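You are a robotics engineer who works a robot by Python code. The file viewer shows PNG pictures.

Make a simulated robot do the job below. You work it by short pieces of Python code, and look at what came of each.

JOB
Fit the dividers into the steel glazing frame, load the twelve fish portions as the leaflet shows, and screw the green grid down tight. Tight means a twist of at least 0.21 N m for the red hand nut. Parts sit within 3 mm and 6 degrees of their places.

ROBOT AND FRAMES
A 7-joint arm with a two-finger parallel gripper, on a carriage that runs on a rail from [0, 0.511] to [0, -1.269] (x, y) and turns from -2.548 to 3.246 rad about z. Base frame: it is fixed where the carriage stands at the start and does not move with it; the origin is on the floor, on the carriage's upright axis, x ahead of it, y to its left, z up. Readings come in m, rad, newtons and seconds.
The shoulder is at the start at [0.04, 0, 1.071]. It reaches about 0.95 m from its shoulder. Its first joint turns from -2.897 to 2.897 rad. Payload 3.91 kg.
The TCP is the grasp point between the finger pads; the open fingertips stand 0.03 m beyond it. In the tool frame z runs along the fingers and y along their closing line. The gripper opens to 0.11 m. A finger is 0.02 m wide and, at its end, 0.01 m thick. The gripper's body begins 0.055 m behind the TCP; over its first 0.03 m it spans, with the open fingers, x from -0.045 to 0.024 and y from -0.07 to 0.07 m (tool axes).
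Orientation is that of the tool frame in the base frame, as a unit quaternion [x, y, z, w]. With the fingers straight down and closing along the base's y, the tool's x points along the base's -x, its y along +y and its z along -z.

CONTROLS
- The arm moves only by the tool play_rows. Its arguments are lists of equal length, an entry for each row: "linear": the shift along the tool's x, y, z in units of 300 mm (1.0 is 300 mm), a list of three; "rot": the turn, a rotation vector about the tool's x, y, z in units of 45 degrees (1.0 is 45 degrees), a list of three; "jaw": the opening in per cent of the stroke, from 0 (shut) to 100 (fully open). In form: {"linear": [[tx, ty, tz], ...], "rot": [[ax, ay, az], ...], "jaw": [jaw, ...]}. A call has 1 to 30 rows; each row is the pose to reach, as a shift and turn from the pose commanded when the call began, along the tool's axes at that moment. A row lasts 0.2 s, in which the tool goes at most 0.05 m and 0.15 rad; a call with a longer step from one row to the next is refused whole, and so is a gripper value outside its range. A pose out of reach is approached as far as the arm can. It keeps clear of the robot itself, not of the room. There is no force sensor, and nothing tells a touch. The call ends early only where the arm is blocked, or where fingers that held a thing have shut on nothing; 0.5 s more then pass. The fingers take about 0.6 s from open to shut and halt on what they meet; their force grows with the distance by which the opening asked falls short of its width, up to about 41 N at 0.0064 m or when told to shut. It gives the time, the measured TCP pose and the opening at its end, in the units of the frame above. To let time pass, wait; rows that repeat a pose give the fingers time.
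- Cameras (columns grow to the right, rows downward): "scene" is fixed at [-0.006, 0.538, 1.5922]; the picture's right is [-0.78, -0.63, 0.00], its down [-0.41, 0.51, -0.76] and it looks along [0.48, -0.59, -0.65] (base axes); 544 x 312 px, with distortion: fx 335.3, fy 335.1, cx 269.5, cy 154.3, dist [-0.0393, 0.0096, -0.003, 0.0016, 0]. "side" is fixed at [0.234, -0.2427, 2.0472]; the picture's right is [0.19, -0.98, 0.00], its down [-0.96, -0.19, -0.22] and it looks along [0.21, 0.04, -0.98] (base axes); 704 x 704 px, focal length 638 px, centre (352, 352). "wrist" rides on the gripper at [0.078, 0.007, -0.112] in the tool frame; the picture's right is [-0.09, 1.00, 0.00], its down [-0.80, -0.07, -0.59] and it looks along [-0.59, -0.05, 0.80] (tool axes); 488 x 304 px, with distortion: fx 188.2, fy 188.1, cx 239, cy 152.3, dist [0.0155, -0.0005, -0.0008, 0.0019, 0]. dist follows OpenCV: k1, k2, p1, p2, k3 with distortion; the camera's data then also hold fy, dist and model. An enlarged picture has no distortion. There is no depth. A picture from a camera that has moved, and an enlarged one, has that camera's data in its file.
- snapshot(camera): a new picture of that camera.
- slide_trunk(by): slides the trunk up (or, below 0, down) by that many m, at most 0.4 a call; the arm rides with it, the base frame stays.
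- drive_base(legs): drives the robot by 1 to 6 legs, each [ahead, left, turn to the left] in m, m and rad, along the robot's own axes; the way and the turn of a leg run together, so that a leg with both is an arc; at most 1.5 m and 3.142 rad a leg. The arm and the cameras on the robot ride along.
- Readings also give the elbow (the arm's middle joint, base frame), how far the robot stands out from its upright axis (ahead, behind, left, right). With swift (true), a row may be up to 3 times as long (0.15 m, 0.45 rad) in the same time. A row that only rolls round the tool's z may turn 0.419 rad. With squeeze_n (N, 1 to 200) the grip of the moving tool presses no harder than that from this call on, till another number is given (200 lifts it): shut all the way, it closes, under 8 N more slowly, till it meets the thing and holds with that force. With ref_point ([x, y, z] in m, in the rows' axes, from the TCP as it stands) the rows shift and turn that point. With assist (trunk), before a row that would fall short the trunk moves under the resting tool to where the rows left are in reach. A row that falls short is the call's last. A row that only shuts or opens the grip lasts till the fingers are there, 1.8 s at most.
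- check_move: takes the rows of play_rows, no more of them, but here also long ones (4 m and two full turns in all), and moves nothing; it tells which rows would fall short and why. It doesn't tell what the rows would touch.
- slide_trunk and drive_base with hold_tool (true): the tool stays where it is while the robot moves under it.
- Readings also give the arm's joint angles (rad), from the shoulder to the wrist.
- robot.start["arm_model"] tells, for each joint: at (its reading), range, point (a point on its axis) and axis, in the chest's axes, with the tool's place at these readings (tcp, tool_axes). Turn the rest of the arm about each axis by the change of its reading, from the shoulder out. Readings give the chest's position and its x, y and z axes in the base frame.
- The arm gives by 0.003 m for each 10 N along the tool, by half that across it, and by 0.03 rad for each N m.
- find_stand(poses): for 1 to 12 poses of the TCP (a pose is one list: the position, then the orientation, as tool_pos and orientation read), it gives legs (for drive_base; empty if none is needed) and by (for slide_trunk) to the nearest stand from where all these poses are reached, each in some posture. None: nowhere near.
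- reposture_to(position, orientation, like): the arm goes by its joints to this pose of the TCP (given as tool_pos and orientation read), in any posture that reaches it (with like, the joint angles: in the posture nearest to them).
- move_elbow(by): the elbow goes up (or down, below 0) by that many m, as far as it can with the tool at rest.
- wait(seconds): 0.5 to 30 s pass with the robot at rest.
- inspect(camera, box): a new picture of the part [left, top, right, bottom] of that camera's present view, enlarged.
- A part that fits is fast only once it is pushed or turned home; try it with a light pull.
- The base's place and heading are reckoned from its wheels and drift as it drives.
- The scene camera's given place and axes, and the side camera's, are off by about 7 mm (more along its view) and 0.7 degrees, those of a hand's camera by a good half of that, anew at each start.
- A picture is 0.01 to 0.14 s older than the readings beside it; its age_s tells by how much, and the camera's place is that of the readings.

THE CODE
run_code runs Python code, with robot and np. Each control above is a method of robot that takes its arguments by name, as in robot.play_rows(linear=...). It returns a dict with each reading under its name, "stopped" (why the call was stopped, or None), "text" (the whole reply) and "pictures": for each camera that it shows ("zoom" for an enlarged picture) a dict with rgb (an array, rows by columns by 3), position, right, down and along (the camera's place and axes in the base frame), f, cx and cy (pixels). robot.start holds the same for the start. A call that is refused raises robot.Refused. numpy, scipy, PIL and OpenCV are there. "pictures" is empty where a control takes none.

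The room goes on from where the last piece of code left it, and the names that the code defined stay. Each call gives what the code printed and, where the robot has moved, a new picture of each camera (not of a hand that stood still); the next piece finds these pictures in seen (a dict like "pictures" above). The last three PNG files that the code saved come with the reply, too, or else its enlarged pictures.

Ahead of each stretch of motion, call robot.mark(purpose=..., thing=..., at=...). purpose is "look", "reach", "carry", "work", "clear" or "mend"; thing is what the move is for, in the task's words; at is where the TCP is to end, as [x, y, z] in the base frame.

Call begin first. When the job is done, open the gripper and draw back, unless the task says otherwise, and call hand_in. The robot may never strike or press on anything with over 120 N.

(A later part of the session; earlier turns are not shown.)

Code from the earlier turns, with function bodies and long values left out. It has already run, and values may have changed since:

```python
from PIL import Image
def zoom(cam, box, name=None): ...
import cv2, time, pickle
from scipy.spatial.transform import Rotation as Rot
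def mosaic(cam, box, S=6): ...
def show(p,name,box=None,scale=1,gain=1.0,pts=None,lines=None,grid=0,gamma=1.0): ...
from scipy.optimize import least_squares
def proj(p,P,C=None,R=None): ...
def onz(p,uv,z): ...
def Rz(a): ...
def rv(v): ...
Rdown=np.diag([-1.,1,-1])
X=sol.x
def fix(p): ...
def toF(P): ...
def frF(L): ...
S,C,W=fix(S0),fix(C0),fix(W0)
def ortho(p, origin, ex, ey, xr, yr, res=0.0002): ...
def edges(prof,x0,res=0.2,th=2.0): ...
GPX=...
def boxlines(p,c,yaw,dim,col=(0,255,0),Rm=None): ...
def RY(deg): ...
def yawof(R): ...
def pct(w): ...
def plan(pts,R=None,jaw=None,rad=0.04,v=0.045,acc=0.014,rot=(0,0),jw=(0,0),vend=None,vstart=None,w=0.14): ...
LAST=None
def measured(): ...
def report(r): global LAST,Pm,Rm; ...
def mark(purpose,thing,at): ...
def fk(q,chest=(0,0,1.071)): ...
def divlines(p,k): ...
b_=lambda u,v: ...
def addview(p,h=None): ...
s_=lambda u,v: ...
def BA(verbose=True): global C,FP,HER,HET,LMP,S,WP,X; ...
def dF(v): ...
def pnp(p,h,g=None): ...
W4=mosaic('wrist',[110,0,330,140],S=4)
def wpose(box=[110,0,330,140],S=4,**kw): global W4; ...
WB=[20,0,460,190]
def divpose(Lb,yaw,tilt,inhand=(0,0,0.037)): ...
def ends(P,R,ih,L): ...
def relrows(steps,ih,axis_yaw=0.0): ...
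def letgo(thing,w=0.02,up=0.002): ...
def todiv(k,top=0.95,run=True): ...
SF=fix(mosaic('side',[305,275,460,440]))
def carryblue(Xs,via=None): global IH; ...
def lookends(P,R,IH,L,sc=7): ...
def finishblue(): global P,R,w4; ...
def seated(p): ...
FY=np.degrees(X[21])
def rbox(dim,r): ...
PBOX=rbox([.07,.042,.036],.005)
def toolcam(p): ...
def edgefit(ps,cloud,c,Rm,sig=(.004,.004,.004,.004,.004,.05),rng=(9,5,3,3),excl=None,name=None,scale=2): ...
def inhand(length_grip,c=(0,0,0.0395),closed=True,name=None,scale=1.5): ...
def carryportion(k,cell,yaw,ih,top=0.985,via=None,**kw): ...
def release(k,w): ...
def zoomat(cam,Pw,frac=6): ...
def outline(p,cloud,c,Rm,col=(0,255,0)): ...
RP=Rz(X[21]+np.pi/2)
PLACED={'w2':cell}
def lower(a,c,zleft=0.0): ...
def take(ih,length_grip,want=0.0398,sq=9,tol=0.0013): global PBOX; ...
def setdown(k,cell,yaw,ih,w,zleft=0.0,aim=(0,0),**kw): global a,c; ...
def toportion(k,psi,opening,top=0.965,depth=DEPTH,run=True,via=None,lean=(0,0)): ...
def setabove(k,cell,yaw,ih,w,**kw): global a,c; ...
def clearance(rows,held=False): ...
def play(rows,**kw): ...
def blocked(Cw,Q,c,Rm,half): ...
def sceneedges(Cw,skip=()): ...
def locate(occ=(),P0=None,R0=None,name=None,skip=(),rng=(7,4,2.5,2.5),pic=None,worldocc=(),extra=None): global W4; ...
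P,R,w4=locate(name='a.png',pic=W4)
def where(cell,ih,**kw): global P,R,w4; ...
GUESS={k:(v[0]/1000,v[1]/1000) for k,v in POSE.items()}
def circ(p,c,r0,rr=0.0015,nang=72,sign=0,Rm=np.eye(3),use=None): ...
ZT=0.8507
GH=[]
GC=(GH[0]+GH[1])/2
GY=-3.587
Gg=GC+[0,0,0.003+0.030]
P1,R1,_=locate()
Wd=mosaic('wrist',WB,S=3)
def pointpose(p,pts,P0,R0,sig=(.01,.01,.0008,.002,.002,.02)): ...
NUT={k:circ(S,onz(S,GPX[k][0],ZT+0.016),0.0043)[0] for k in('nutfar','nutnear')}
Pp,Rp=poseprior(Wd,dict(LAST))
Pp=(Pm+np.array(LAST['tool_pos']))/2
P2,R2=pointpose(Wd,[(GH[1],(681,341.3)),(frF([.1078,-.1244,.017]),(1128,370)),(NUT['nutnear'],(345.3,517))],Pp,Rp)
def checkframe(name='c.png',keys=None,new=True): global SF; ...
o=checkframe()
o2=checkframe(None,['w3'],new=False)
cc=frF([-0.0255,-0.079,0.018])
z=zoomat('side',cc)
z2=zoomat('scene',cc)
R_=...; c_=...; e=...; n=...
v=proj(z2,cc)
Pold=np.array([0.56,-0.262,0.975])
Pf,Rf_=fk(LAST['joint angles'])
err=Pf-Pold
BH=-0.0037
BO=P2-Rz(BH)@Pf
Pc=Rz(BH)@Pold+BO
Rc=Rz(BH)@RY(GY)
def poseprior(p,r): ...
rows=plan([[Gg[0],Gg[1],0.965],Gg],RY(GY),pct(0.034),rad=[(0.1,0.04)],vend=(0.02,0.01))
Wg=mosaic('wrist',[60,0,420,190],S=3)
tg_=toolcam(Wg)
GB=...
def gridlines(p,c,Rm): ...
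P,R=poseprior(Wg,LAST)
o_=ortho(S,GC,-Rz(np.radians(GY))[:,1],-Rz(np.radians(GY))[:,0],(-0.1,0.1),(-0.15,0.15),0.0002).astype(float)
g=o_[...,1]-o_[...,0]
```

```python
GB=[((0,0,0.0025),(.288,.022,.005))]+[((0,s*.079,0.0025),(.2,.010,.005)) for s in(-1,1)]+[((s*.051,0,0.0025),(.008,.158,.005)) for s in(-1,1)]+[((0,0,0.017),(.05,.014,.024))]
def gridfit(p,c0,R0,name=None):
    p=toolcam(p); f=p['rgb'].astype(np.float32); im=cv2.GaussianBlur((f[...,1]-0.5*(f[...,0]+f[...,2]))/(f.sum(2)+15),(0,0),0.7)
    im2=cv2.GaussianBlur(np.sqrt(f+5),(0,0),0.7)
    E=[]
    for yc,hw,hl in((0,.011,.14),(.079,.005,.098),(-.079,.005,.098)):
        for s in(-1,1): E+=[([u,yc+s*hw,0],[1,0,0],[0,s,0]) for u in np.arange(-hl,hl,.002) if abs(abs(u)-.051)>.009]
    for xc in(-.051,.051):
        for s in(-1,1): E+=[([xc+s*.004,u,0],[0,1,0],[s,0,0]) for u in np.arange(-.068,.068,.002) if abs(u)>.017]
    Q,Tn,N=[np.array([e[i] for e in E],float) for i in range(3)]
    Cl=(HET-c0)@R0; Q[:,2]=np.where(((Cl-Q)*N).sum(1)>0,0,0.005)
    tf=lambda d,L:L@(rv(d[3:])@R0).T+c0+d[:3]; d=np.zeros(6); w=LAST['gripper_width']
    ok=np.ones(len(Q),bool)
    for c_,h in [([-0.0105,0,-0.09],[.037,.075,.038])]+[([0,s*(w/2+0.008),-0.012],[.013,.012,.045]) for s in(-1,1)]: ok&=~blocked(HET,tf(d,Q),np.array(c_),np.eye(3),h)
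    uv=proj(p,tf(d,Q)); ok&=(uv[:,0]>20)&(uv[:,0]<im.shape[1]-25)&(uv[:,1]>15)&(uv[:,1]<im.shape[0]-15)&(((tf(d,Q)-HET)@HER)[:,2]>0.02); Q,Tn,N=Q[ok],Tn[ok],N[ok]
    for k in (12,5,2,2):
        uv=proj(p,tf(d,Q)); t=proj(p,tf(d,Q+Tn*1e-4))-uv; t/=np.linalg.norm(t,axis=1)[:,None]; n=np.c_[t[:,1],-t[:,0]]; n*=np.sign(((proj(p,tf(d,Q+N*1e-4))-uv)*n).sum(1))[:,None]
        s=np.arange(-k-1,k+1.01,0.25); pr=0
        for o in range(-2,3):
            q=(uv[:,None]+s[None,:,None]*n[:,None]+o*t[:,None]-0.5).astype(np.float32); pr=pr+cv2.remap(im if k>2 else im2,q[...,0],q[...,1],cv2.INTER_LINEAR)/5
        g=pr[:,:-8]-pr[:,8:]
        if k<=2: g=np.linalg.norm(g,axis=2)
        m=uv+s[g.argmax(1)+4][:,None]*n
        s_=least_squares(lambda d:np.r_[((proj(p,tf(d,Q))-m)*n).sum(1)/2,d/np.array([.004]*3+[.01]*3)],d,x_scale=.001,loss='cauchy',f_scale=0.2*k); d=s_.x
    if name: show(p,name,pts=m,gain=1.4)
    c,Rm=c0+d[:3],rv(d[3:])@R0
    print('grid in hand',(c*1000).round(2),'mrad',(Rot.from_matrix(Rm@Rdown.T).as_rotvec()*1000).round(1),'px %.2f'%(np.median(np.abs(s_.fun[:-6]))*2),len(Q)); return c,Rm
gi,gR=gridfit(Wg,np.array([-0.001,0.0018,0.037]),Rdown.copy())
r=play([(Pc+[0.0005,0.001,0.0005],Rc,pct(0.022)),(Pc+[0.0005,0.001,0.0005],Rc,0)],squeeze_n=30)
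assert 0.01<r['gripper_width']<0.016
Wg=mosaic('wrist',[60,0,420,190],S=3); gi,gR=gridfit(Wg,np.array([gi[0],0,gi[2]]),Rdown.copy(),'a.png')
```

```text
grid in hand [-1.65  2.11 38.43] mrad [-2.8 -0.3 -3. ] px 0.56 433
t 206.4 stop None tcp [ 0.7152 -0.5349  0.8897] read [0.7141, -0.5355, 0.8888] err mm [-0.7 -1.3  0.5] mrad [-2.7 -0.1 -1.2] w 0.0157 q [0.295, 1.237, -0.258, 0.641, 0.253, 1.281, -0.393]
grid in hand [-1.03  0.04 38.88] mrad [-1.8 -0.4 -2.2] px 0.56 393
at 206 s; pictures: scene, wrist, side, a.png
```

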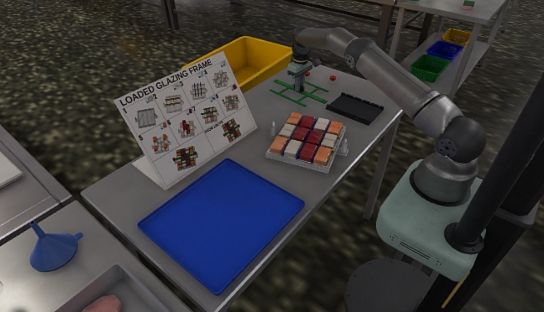

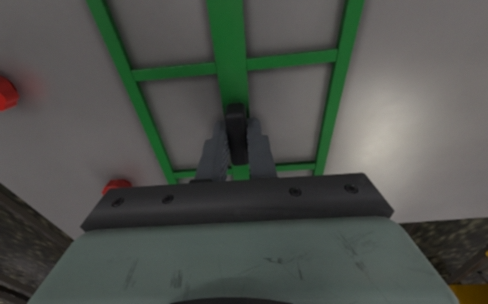

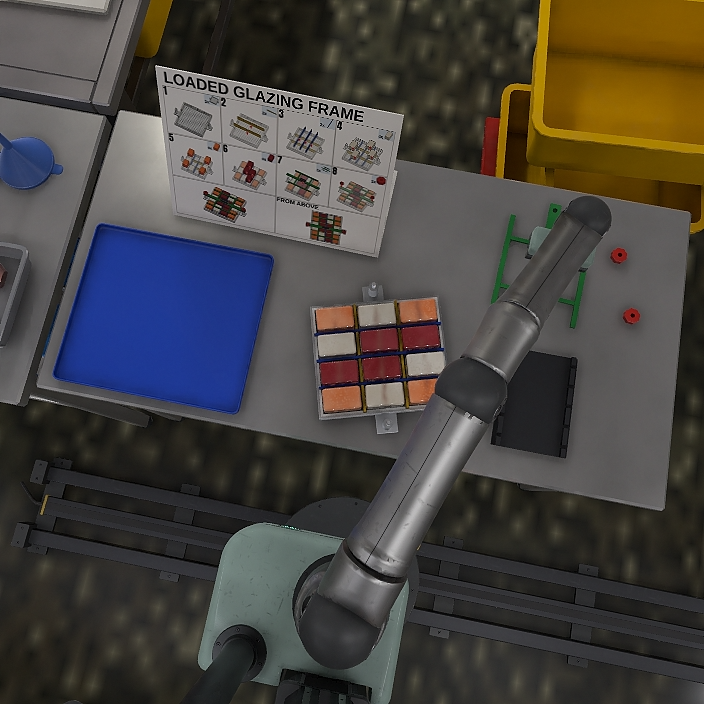

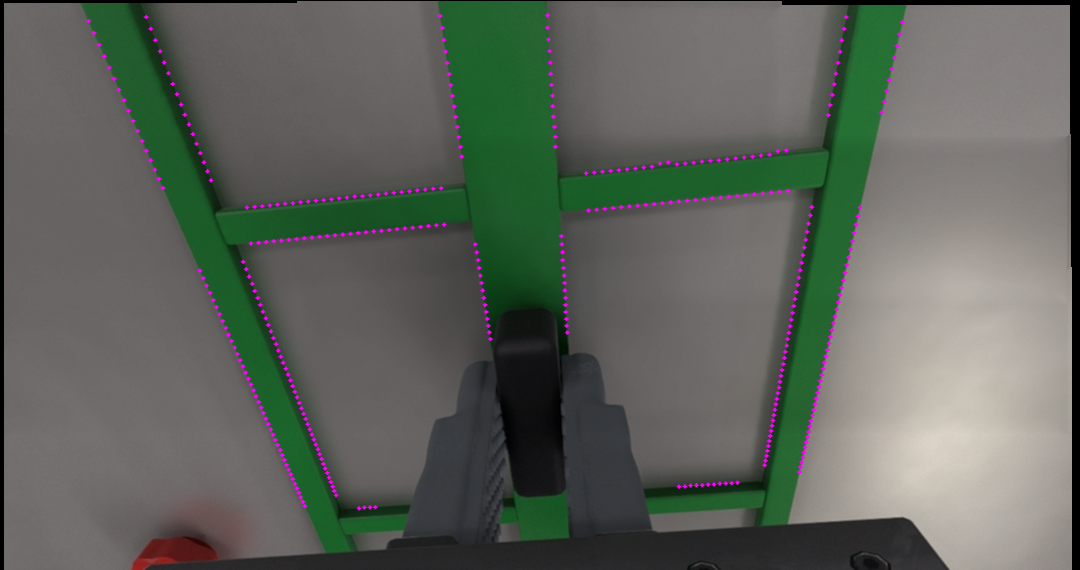

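```python
OFFG=np.array([-0.0005,-0.001,0.0])
Rh=RY(FY); Ph=frF([0,0,0.0572])-Rh@gi-OFFG
mark('carry','green grid',frF([0,0,0.0365+gi[2]]))
r=play(plan([[Pc[0],Pc[1],0.985],[Ph[0],Ph[1],0.985],Ph],Rh,rad=[(0.07,0.09),(0.08,0.028)],rot=(0.04,0.03),vstart=(0.008,0.01),vend=(0.012,0.006)))
def gridwhere(refit=True):
    global P,R,w4,gi,gR
    P,R,w4=locate(occ=[(gi+gR@np.array(a),np.array(b)/2+0.002) for a,b in GB],name='b.png')
    if refit: gi,gR=gridfit(W4,gi,gR)
    ims=[]
    for cam in ('side','scene'):
        row=[]
        for s in(1,-1):
            H=P+R@(gi+gR@[s*.13,0,0]); Ht=P+R@(gi+gR@[s*.13,0,0.005])
            if cam=='side': print('hole',s,((toF(H)-[s*.13,0,0])*1000).round(2),'cmd',((toF(Pc+OFFG+Rc@(gi+gR@[s*.13,0,0]))-[s*.13,0,0])*1000).round(2))
            z=zoomat(cam,H); v=proj(z,H); an=np.linspace(0,2*np.pi,33); e=np.c_[np.cos(an),np.sin(an),0*an]
            c1=proj(z,Ht+0.0048*e); c2=proj(z,frF([s*.13,0,.054])+0.0032*e)
            row.append(show(z,None,[int(v[0])-50,int(v[1])-40,int(v[0])+50,int(v[1])+40],7,gain=1.6,lines=[(a,b,(255,0,255)) for a,b in zip(c1,c1[1:])]+[(a,b,(255,255,0)) for a,b in zip(c2,c2[1:])]))
        ims.append(np.hstack(row))
    Image.fromarray(np.vstack(ims)).save('a.png')
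gridwhere()
```

```text
rows 15 leaflet clearance 0.150 every row is in reach
t 209.7 stop None tcp [ 0.4794 -0.2564  0.9516] read [0.4791, -0.2553, 0.9498] err mm [-0.3 -3.  -0.6] mrad [-4.4  4.6 -0.9] w 0.0157 q [-0.204, 0.401, -0.202, 2.051, 0.115, 0.705, -0.36]
edges 296 med 0.31 in 0.76 tcp in frame [-0.75 -1.12 95.05] yaw -0.07 tilt [-7.6 -2. ] vs cmd [ 0.08 -1.95 -1.02]
grid in hand [-0.79 -0.01 38.66] mrad [-3.1 -2.  -1. ] px 0.50 391
hole 1 [-0.25 -1.24 55.66] cmd [-0.24  0.08 57.67]
hole -1 [-0.25 -1.17 57.12] cmd [-0.24 -0.17 57.16]
at 210 s; pictures: scene, wrist, side, b.png, a.png
```

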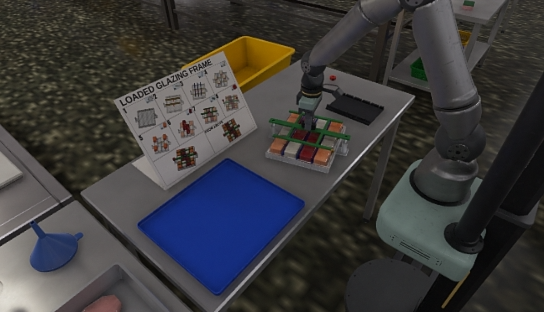

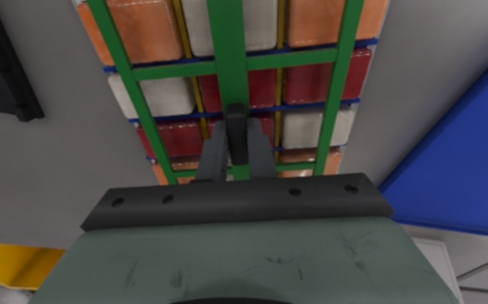

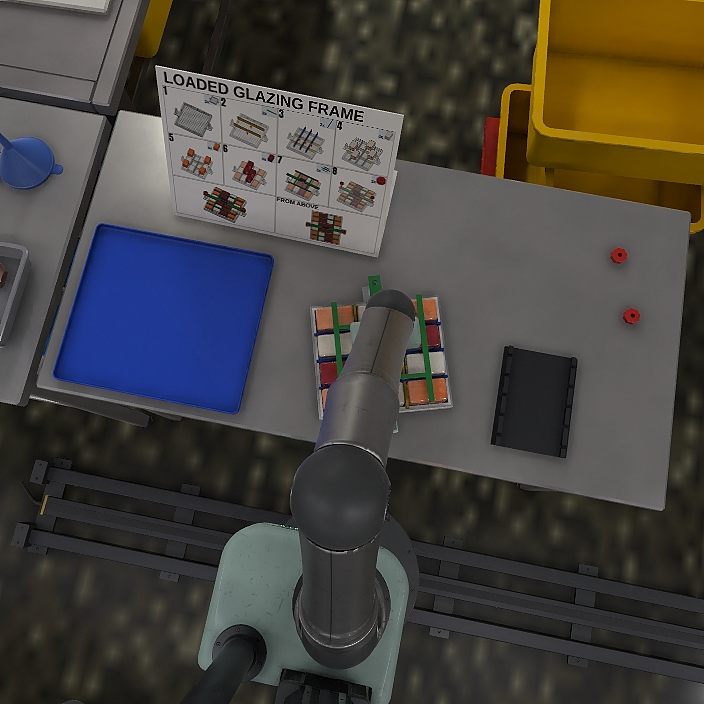

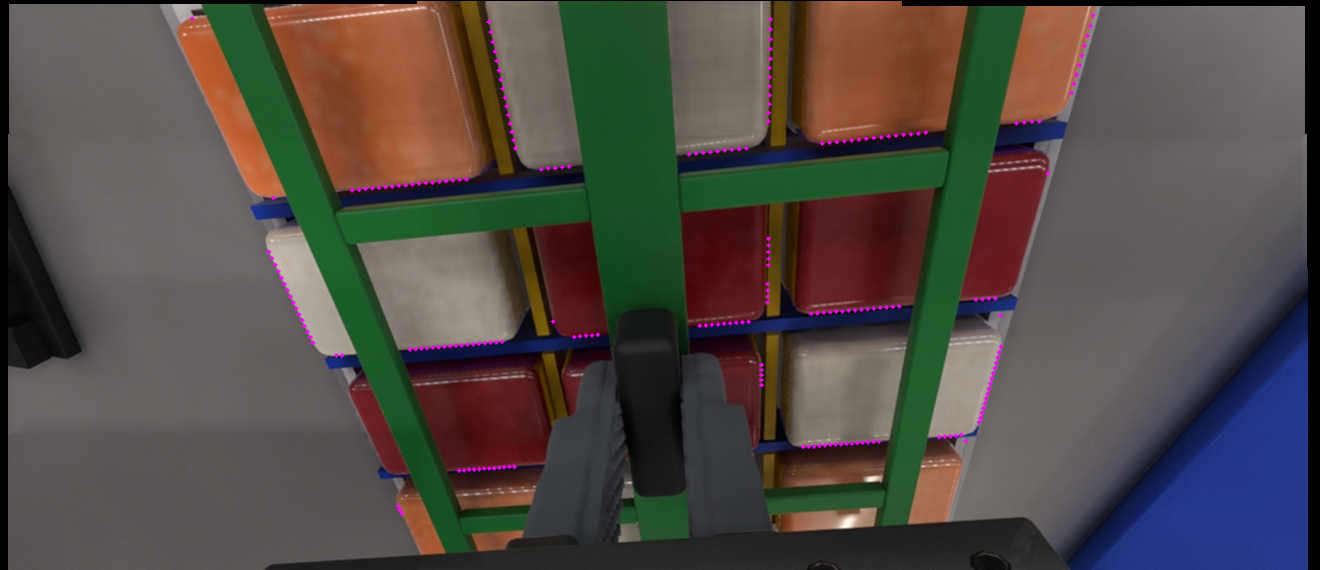

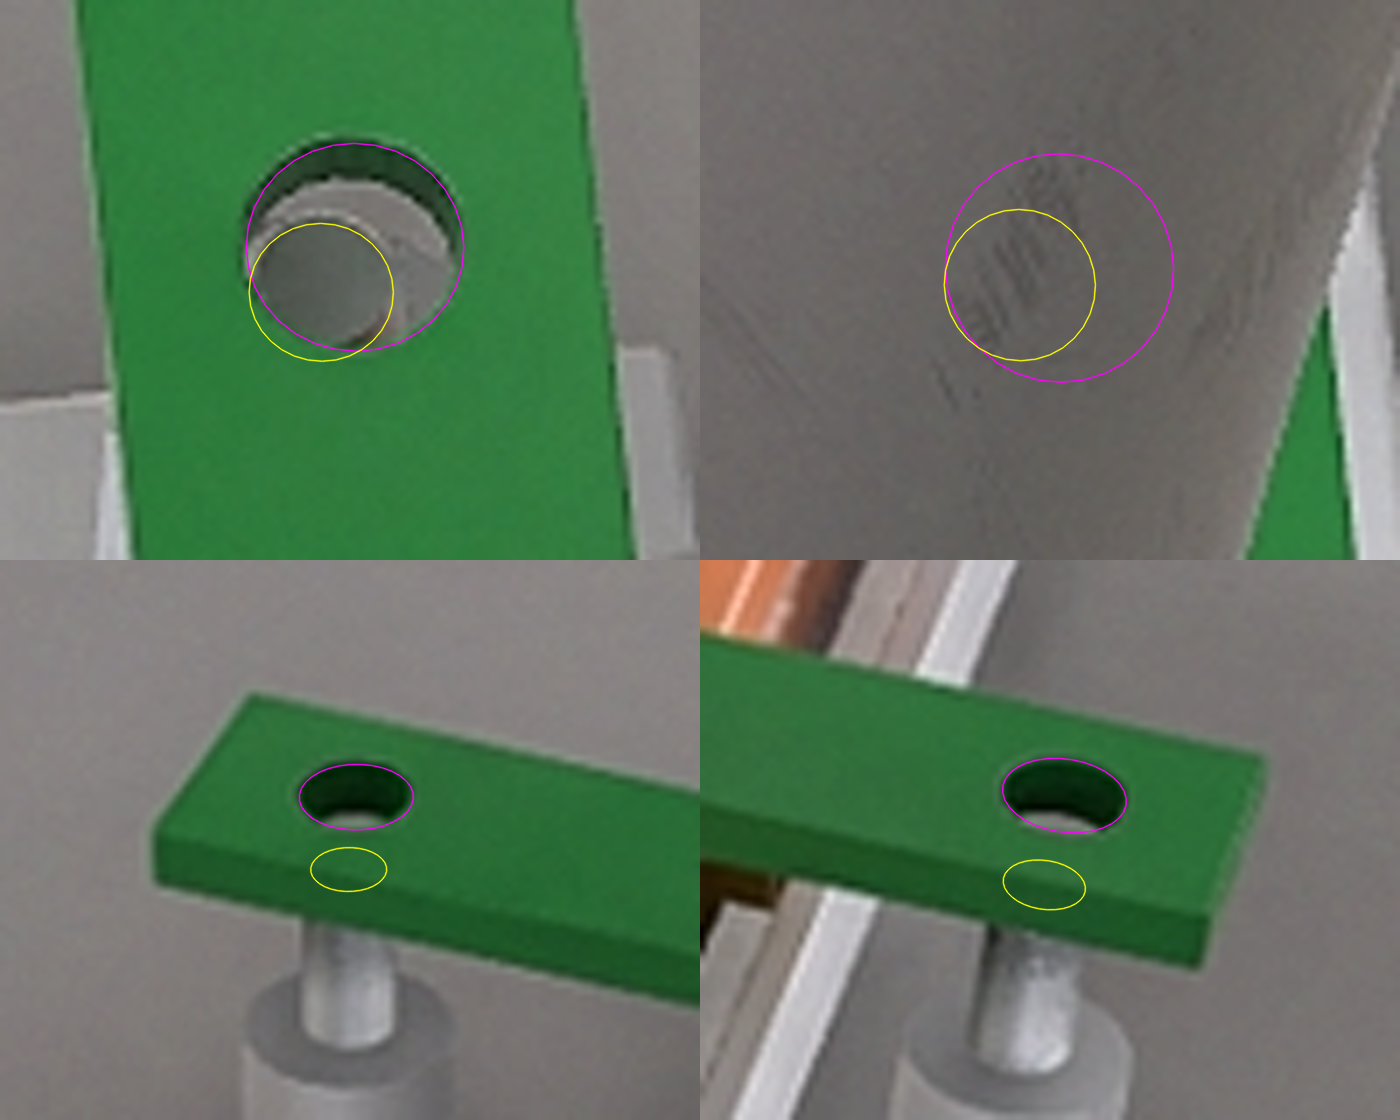

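```python
p0=Pc.copy()
r=play([(p0+dF([0,0.0008,-0.0007]),Rc,0),(p0+dF([0,0.001,-0.003]),Rc,0),(p0+dF([0,0.0009,-0.0065]),Rc,0)])
gridwhere()
zs=[toF(P+R@(gi+gR@[s*.13,0,0]))[2] for s in(1,-1)]
if max(zs)<0.0522:
    p0=Pc.copy(); dz=0.0355-toF(Pc+Rc@gi)[2]
    r=play([(p0+[0,0,dz*t],Rc,0) for t in (0.2,0.55,0.85,1)]); gridwhere()
```

```text
t 210.7 stop None tcp [ 0.4782 -0.254   0.9439] read [0.4783, -0.2538, 0.9442] err mm [-1.3 -1.5 -1.8] mrad [-2.6  1.  -2.5] w 0.0157 q [-0.204, 0.41, -0.199, 2.061, 0.119, 0.682, -0.36]
edges 251 med 0.45 in 0.77 tcp in frame [-1.85  0.17 88.84] yaw -0.16 tilt [-4.9 -4.8] vs cmd [-1.09 -1.89 -0.73]
grid in hand [-0.8  -0.03 38.67] mrad [-4.  -1.9 -0.9] px 0.49 391
hole 1 [-1.25 -0.29 49.77] cmd [-0.24  0.94 51.14]
hole -1 [-1.24  0.19 50.56] cmd [-0.24  0.71 50.66]
t 211.8 stop None tcp [ 0.4795 -0.2537  0.9334] read [0.4784, -0.2547, 0.932] err mm [ 0.  -1.2  3.1] mrad [-2.8  0.7 -1.3] w 0.0157 q [-0.197, 0.433, -0.19, 2.066, 0.127, 0.654, -0.368]
edges 222 med 0.34 in 0.72 tcp in frame [-2.01  0.37 77.01] yaw -0.05 tilt [ 0.6 -1.5] vs cmd [-1.3  -1.75  2.83]
grid in hand [-0.87  0.04 38.78] mrad [-2.6 -1.  -1.3] px 0.46 391
hole 1 [-1.12  0.4  38.43] cmd [-0.16  1.07 35.52]
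hole -1 [-1.12  0.28 38.03] cmd [-0.16  0.73 35.27]
at 212 s; pictures: scene, wrist, side, b.png, a.png
```

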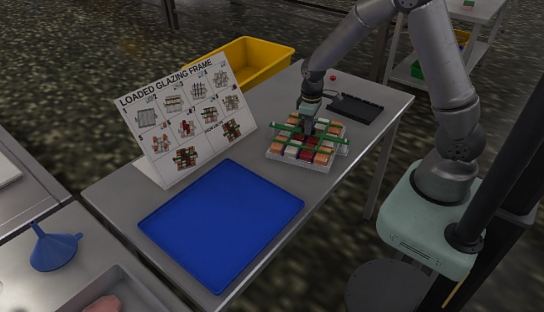

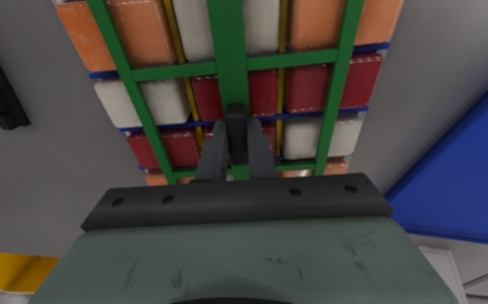

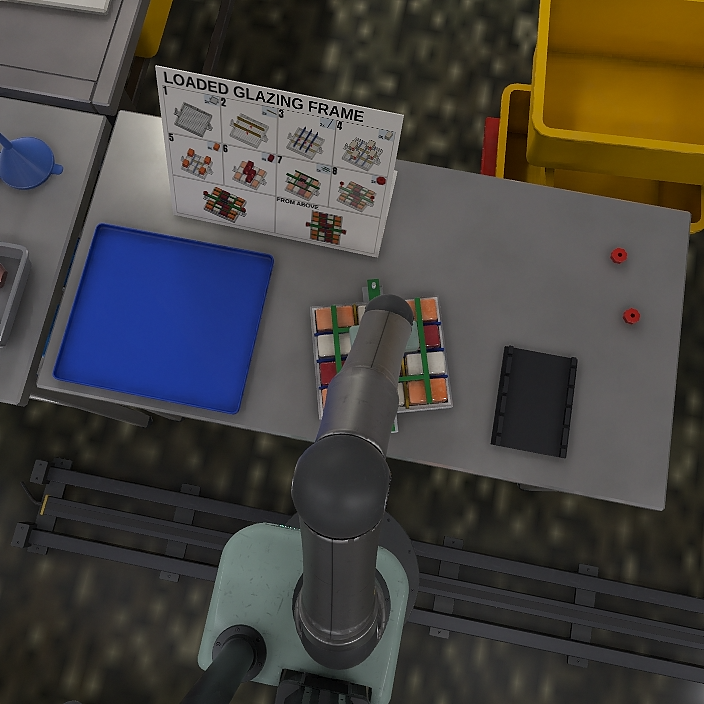

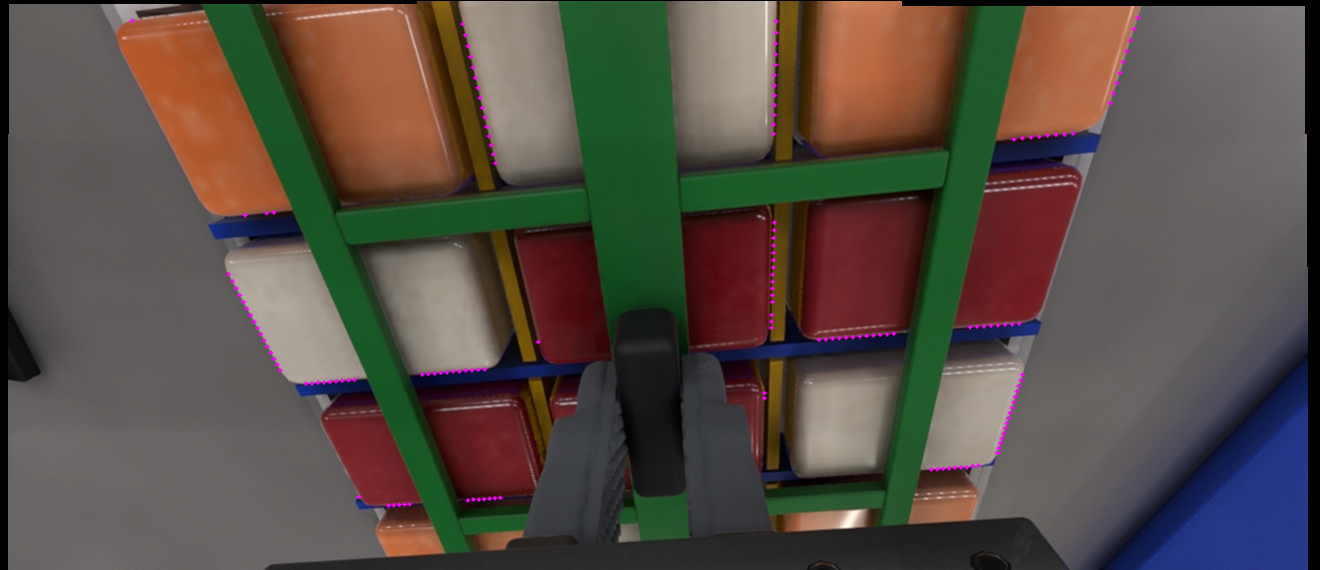

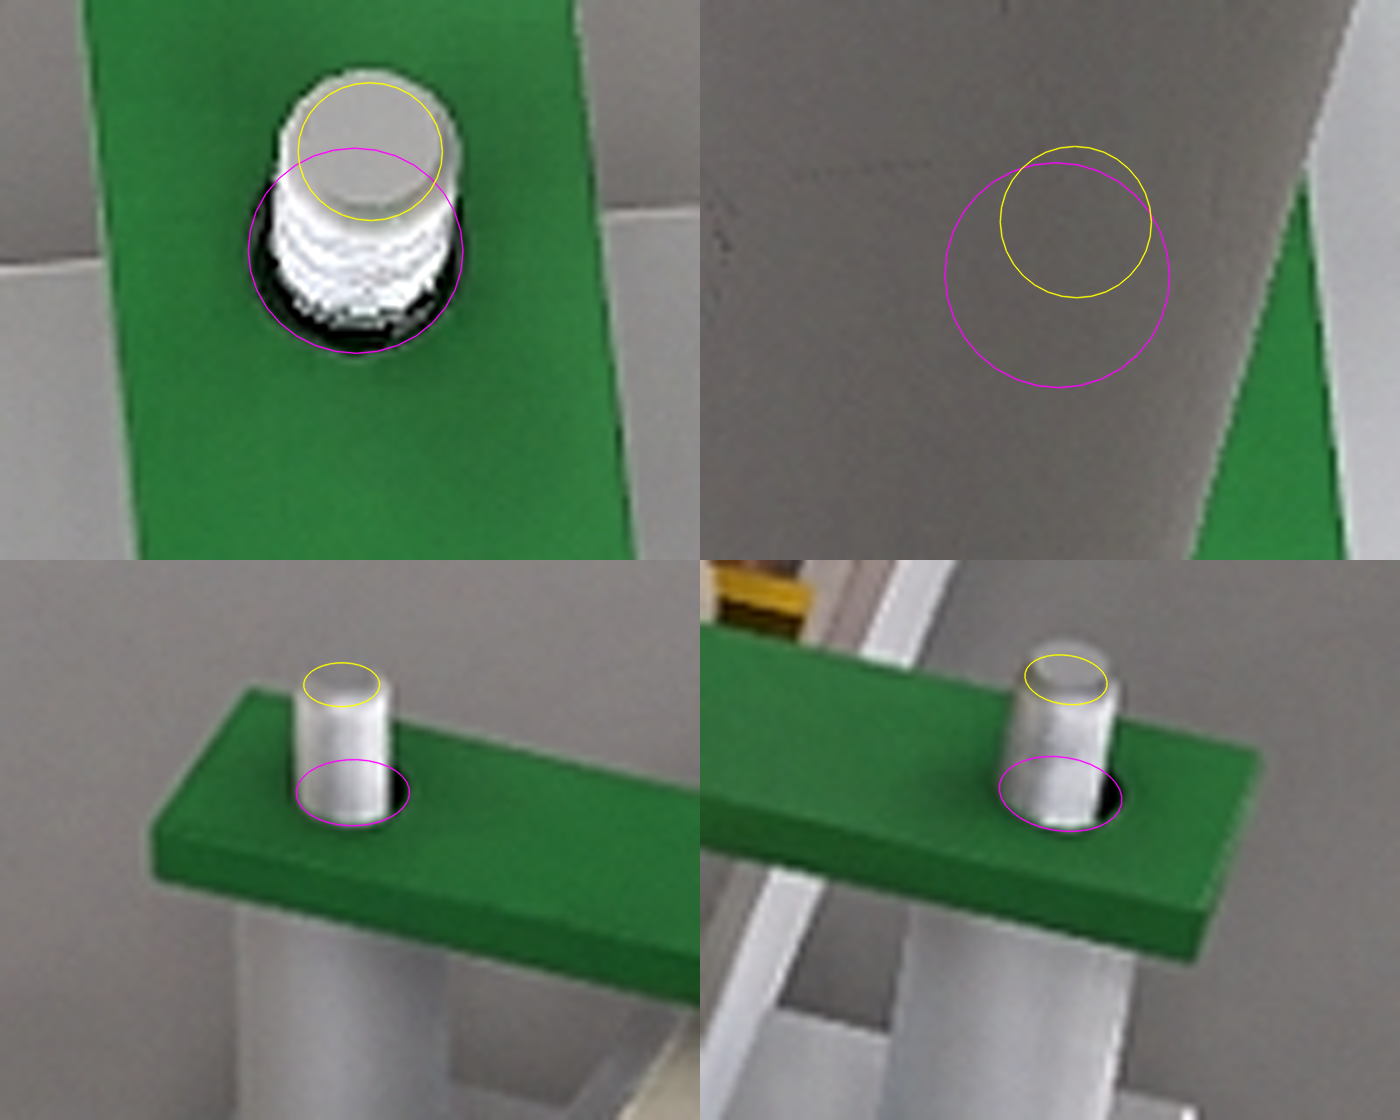

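```python
r=play([(Pc+dF([0.0008,-0.0004,0]),Rc,0)]); gridwhere()
mark('clear','green grid',Pc+[0,0,0.05])
r=play([(Pc+[0,0,0.002],Rc,pct(0.02)),(Pc+[0,0,0.003],Rc,pct(0.034))],squeeze_n=200)
gridwhere()
```

```text
t 212.1 stop None tcp [ 0.4795 -0.2537  0.9334] read [0.4784, -0.2547, 0.932] err mm [-0.8 -1.   3.1] mrad [-2.8  0.7 -1.3] w 0.0157 q [-0.197, 0.435, -0.19, 2.065, 0.127, 0.654, -0.368]
edges 221 med 0.33 in 0.73 tcp in frame [-2.02  0.37 77.01] yaw -0.05 tilt [ 0.7 -1.7] vs cmd [-2.19 -1.59  2.84]
grid in hand [-0.88  0.04 38.78] mrad [-2.4 -1.2 -1.5] px 0.33 391
hole 1 [-1.11  0.42 38.49] cmd [ 0.65  0.69 35.56]
hole -1 [-1.11  0.28 37.98] cmd [ 0.65  0.32 35.24]
t 212.8 stop None tcp [ 0.4787 -0.2549  0.934 ] read [0.4787, -0.2538, 0.9327] err mm [-1.7 -2.2  0.7] mrad [-2.3  1.  -2.4] w 0.0337 q [-0.195, 0.433, -0.19, 2.065, 0.127, 0.656, -0.37]
edges 218 med 0.28 in 0.72 tcp in frame [-1.75 -0.64 77.32] yaw -0.06 tilt [-0.6 -1.5] vs cmd [-1.65 -2.49  0.15]
grid in hand [-0.66  1.08 39.05] mrad [-2.2 -2.3 -1.7] px 0.43 434
hole 1 [-1.11  0.48 38.49] cmd [ 0.43  1.76 38.42]
hole -1 [-1.11  0.28 38.05] cmd [ 0.43  1.31 37.83]
at 213 s; pictures: scene, wrist, side, b.png, a.png
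```

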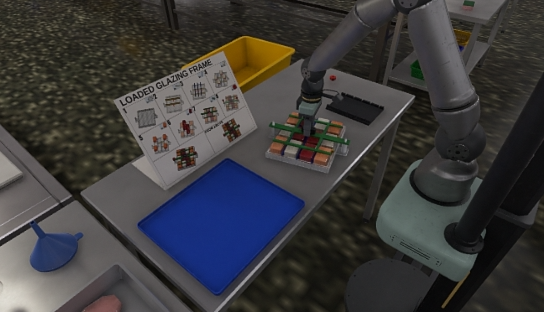

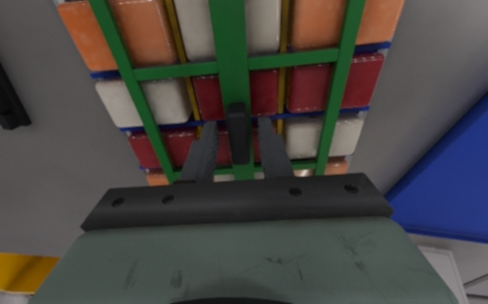

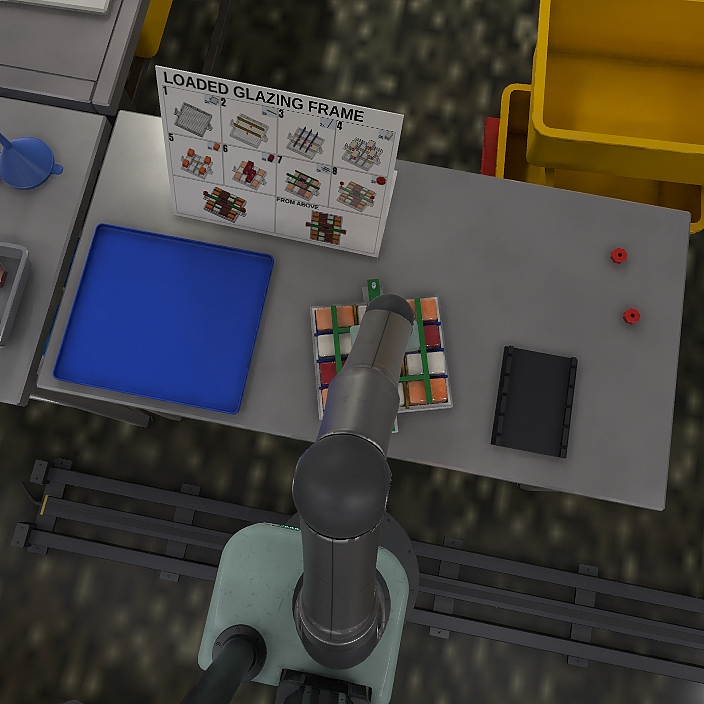

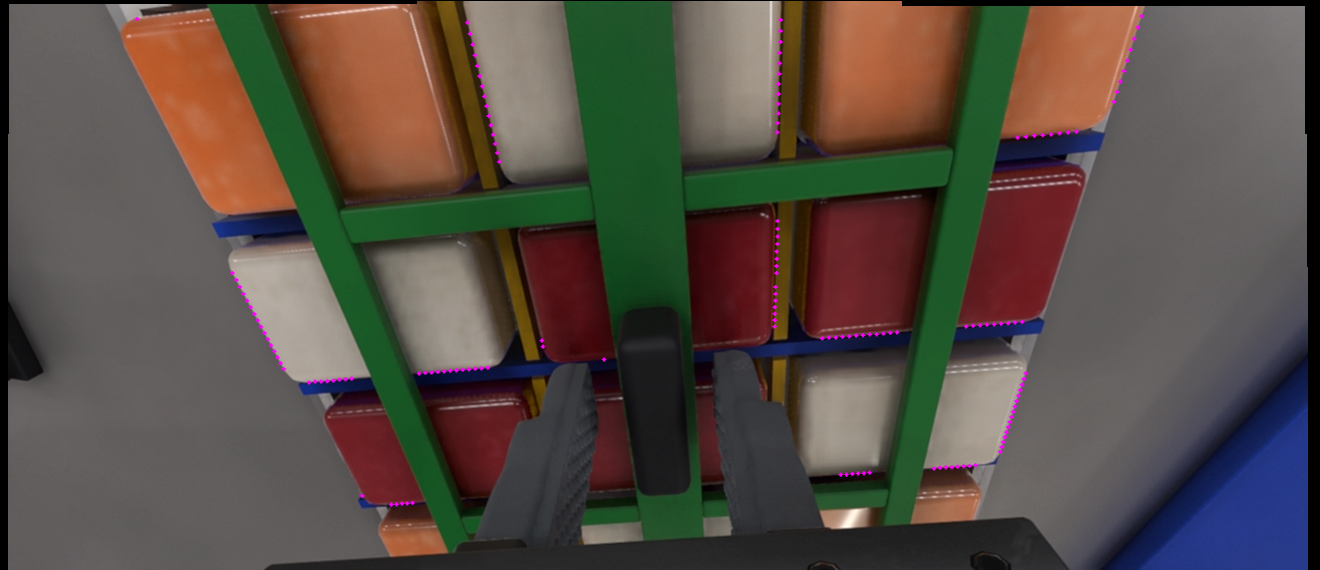

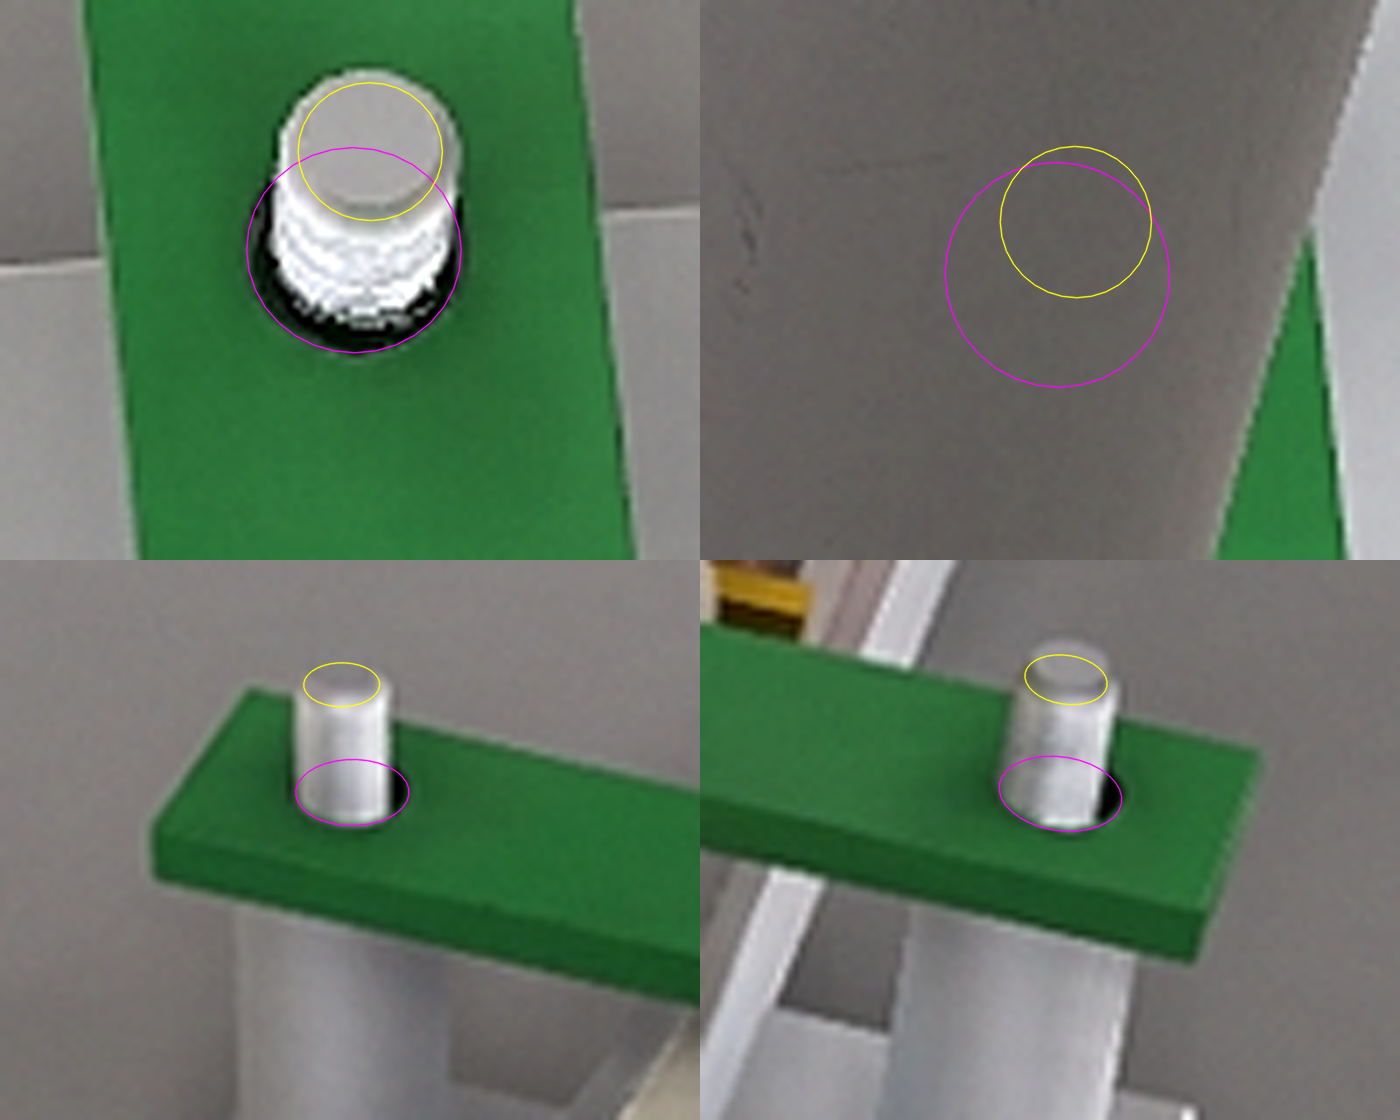

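```python
gi,gR=gridfit(W4,gi,gR); GRID=(P+R@gi,R@gR); print(toF(GRID[0])*1000)
def lobes(p,c,Rm=np.eye(3),use=None):
    f=p['rgb'].astype(np.float32); im=cv2.GaussianBlur(f[...,0]-f[...,1],(0,0),0.7)
    an=np.linspace(0,2*np.pi,360,endpoint=False)
    if use is not None: an=an[use(an)]
    e=np.c_[np.cos(an),np.sin(an),0*an]; s=np.linspace(.012,.017,101)
    g=lambda o:(lambda q:cv2.remap(im,q[...,0],q[...,1],cv2.INTER_LINEAR))((proj(p,c+((s+o)[None,:,None]*e[:,None])@Rm.T)-0.5).astype(np.float32))
    r=s[(g(-.0002)-g(.0002)).argmax(1)]
    A=np.c_[np.ones(len(an)),np.cos(an),np.sin(an),np.cos(8*an),np.sin(8*an)]
    x=least_squares(lambda x:A@x-r,np.linalg.lstsq(A,r,rcond=None)[0],loss='cauchy',f_scale=.0002,x_scale=.001).x
    return np.degrees(np.arctan2(x[4],x[3]))/8,x*1000
for k in NUT: print(k,lobes(S,NUT[k]-[0,0,0.0012],use=lambda a:np.cos(a+0.75)>-0.1))
yl=lobes(S,NUT['nutnear']-[0,0,0.0012],use=lambda a:np.cos(a+0.75)>-0.1)[0]+22.5; psi1=yl+45*np.round((128-yl)/45); print(psi1)
Gn=np.array([*NUT['nutnear'][:2],ZT+0.034])
mark('reach','red hand nut',Gn)
rows=plan([[Pc[0],Pc[1],0.985],[0.585,-0.335,0.985]],RY(85),pct(0.046),rad=[(0.025,0.06)],rot=(0.03,0),jw=(0.02,0.02))
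r=play(rows)
WOCC=[(GRID[0]+GRID[1]@np.array(a),GRID[1],np.array(b)/2+0.002) for a,b in GB]
Pold=Rz(-BH)@(Pc-BO); Rold=Rz(-BH)@Rc; print(poseprior(None,LAST)[0]-Pc)
r=robot.drive_base(legs=[[0,-0.335,0]]); print(r['text'])
BO=np.array([0,r['robot x, y, heading'][1]-0.001,0]); BH=r['chest axes'][0][1]
Pc=Rz(BH)@Pold+BO; Rc=Rz(BH)@Rold; report(r)
Wd=mosaic('wrist',WB,S=3); Pp,Rp=poseprior(Wd,LAST); t=toolcam(Wd)
PTS=[NUT['nutnear'],NUT['nutfar']]
show(Wd,'a.png',gain=1.3,pts=[proj(t,(g-Pp)@Rp) for g in PTS],grid=50)
```

```text
grid in hand [-0.66  1.08 39.05] mrad [-2.2 -2.2 -1.8] px 0.45 435
[-1.1103  0.3819 38.268 ]
nutfar (np.float64(19.971280978966522), array([14.5221,  0.0146, -0.0203, -0.609 ,  0.2244]))
nutnear (np.float64(15.052168166338776), array([14.5447, -0.0307,  0.0008, -0.3226,  0.5495]))
127.55216816633877
rows 12 leaflet clearance 0.139 every row is in reach
t 215.7 stop None tcp [ 0.5858 -0.3351  0.9846] read [0.5846, -0.3353, 0.9841] err mm [ 0.8 -0.1 -0.4] mrad [-3.9  3.3  1.6] w 0.0456 q [0.134, 0.571, 0.023, 1.632, -0.021, 0.944, -1.592]
[-0.      0.0003 -0.0019]
time: 218.1
tool_pos: [0.586, -0.6669, 0.9828]
orientation: [-0.678, 0.735, -0.001, -0.003]
gripper_width: 0.0456
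joint angles: [0.136, 0.571, 0.023, 1.632, -0.021, 0.942, -1.59]
elbow: [0.2744, -0.6346, 1.3722]
trunk travel left (down, up): [-0.516, 0.074]
robot x, y, heading: [0.002, -0.6036, 0.002]
stands out: [0.643, 0.209, 1.325, 0.876]
chest position: [0.0014, -0.6028, 1.071]
chest axes: [[1.0, 0.0039, 0.0], [-0.0039, 1.0, 0.0], [0.0, 0.0, 1.0]]
t 218.1 stop None tcp [ 0.5862 -0.6672  0.9841] read [0.586, -0.6669, 0.9828] err mm [ 0.9  0.6 -0.9] mrad [-4.5  2.2 -0.5] w 0.0456 q [0.136, 0.571, 0.023, 1.632, -0.021, 0.942, -1.59]
at 218 s; pictures: scene, wrist, side, a.png
```

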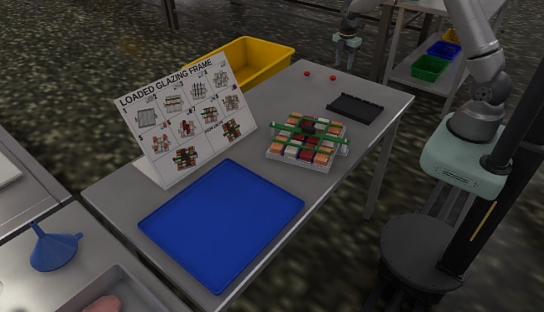

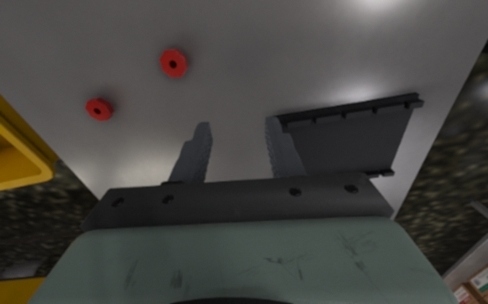

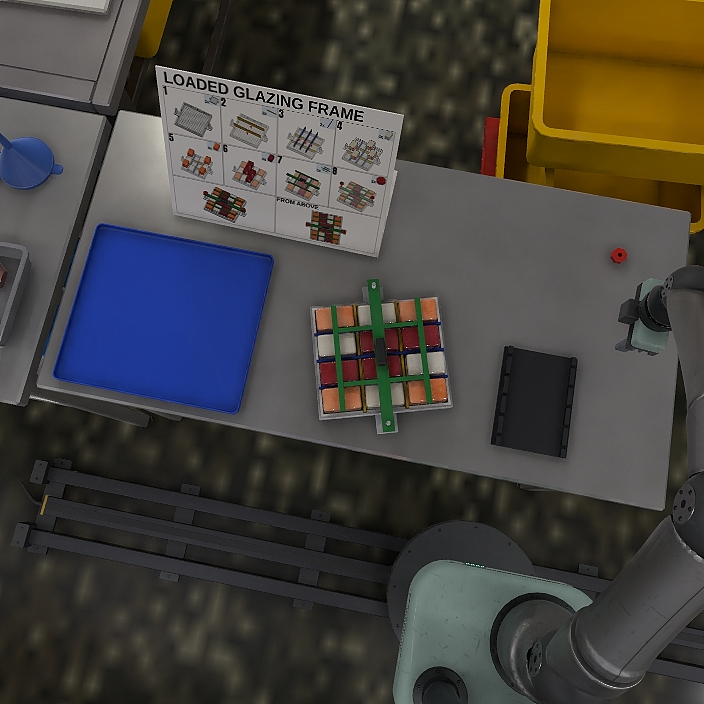

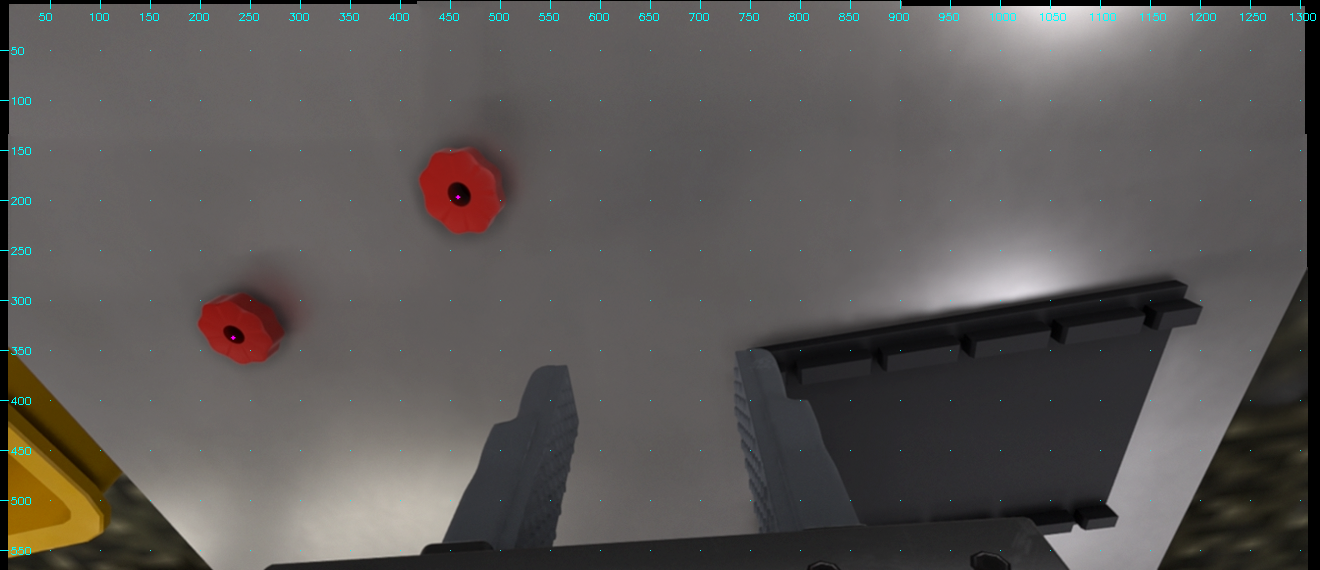

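```python
P2,R2=pointpose(Wd,[(NUT['nutnear'],(459.5,194.5)),(NUT['nutfar'],(234,334.7))],Pp,Rp,sig=(.005,.005,.0008,.002,.002,.002))
BO=BO+np.array([*(P2-Pp)[:2],0])*[0.6,1,0]; Pc=Rz(BH)@Pold+BO; print(BO)
r=play(plan([[Gn[0],Gn[1],0.95],Gn],RY(psi1),pct(0.044),rad=[(0.08,0.04)],rot=(0,0.03),vend=(0.018,0.009)))
def nutinhand(c0,name='a.png'):
    p=toolcam(zoom('wrist',[198,94,279,144])); f=p['rgb'].astype(float)
    g=cv2.GaussianBlur(f[...,0],(0,0),8); v=proj(p,c0); x0,y0=int(v[0])-30,int(v[1])-30; j,i=np.unravel_index(g[y0:y0+60,x0:x0+60].argmin(),(60,60))
    c=onz(p,(x0+i,y0+j),c0[2]); c,r_,e=circ(p,c,0.0043,rr=0.002)
    an=np.linspace(0,2*np.pi,49); E=np.c_[np.cos(an),np.sin(an),0*an]
    ph,x=lobes(p,c+[0,0,0.0012],use=lambda a:np.cos(a)<(0.05 if LAST['gripper_width']>0.034 else -0.3))
    c1=proj(p,c+r_*E); c2=proj(p,c+[0,0,.0012]+(0.01453+0.00065*np.cos(8*(an-np.radians(ph))))[:,None]*E)
    show(p,name,scale=2,gain=1.5,lines=list(zip(c1,c1[1:]))+list(zip(c2,c2[1:])))
    print('nut top in hand',(c*1000).round(2),'bore %.2f'%(r_*2000),'lobe deg %.1f'%ph,'outline',x.round(2)); return c,ph
Pp,Rp=poseprior(None,LAST); print((Pp-Gn)*1000)
ni,ph=nutinhand(np.array([0,0,0.018+0.5*(Pp[2]-Gn[2])+0.3*(Pm[2]-Gn[2])]))
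```

```text
res px [-0.  -0.2  0.   0.3] d [ 0.7   0.77  0.28  0.04 -0.49  0.96]
[ 0.0004 -0.6038  0.    ]
rows 10 leaflet clearance 0.426 every row is in reach
t 220.4 stop None tcp [ 0.6531 -0.717   0.8838] read [0.654, -0.717, 0.8838] err mm [ 0.2 -1.8 -0.9] mrad [-9.2  0.8 -0.7] w 0.0456 q [0.293, 0.89, 0.18, 1.36, -0.188, 0.909, -2.285]
[-0.0195 -1.0643 -0.8136]
nut top in hand [-2.09 -1.42 17.33] bore 8.61 lobe deg -19.2 outline [14.22  2.63  0.14 -0.27 -0.13]
at 220 s; pictures: scene, wrist, side, a.png
```

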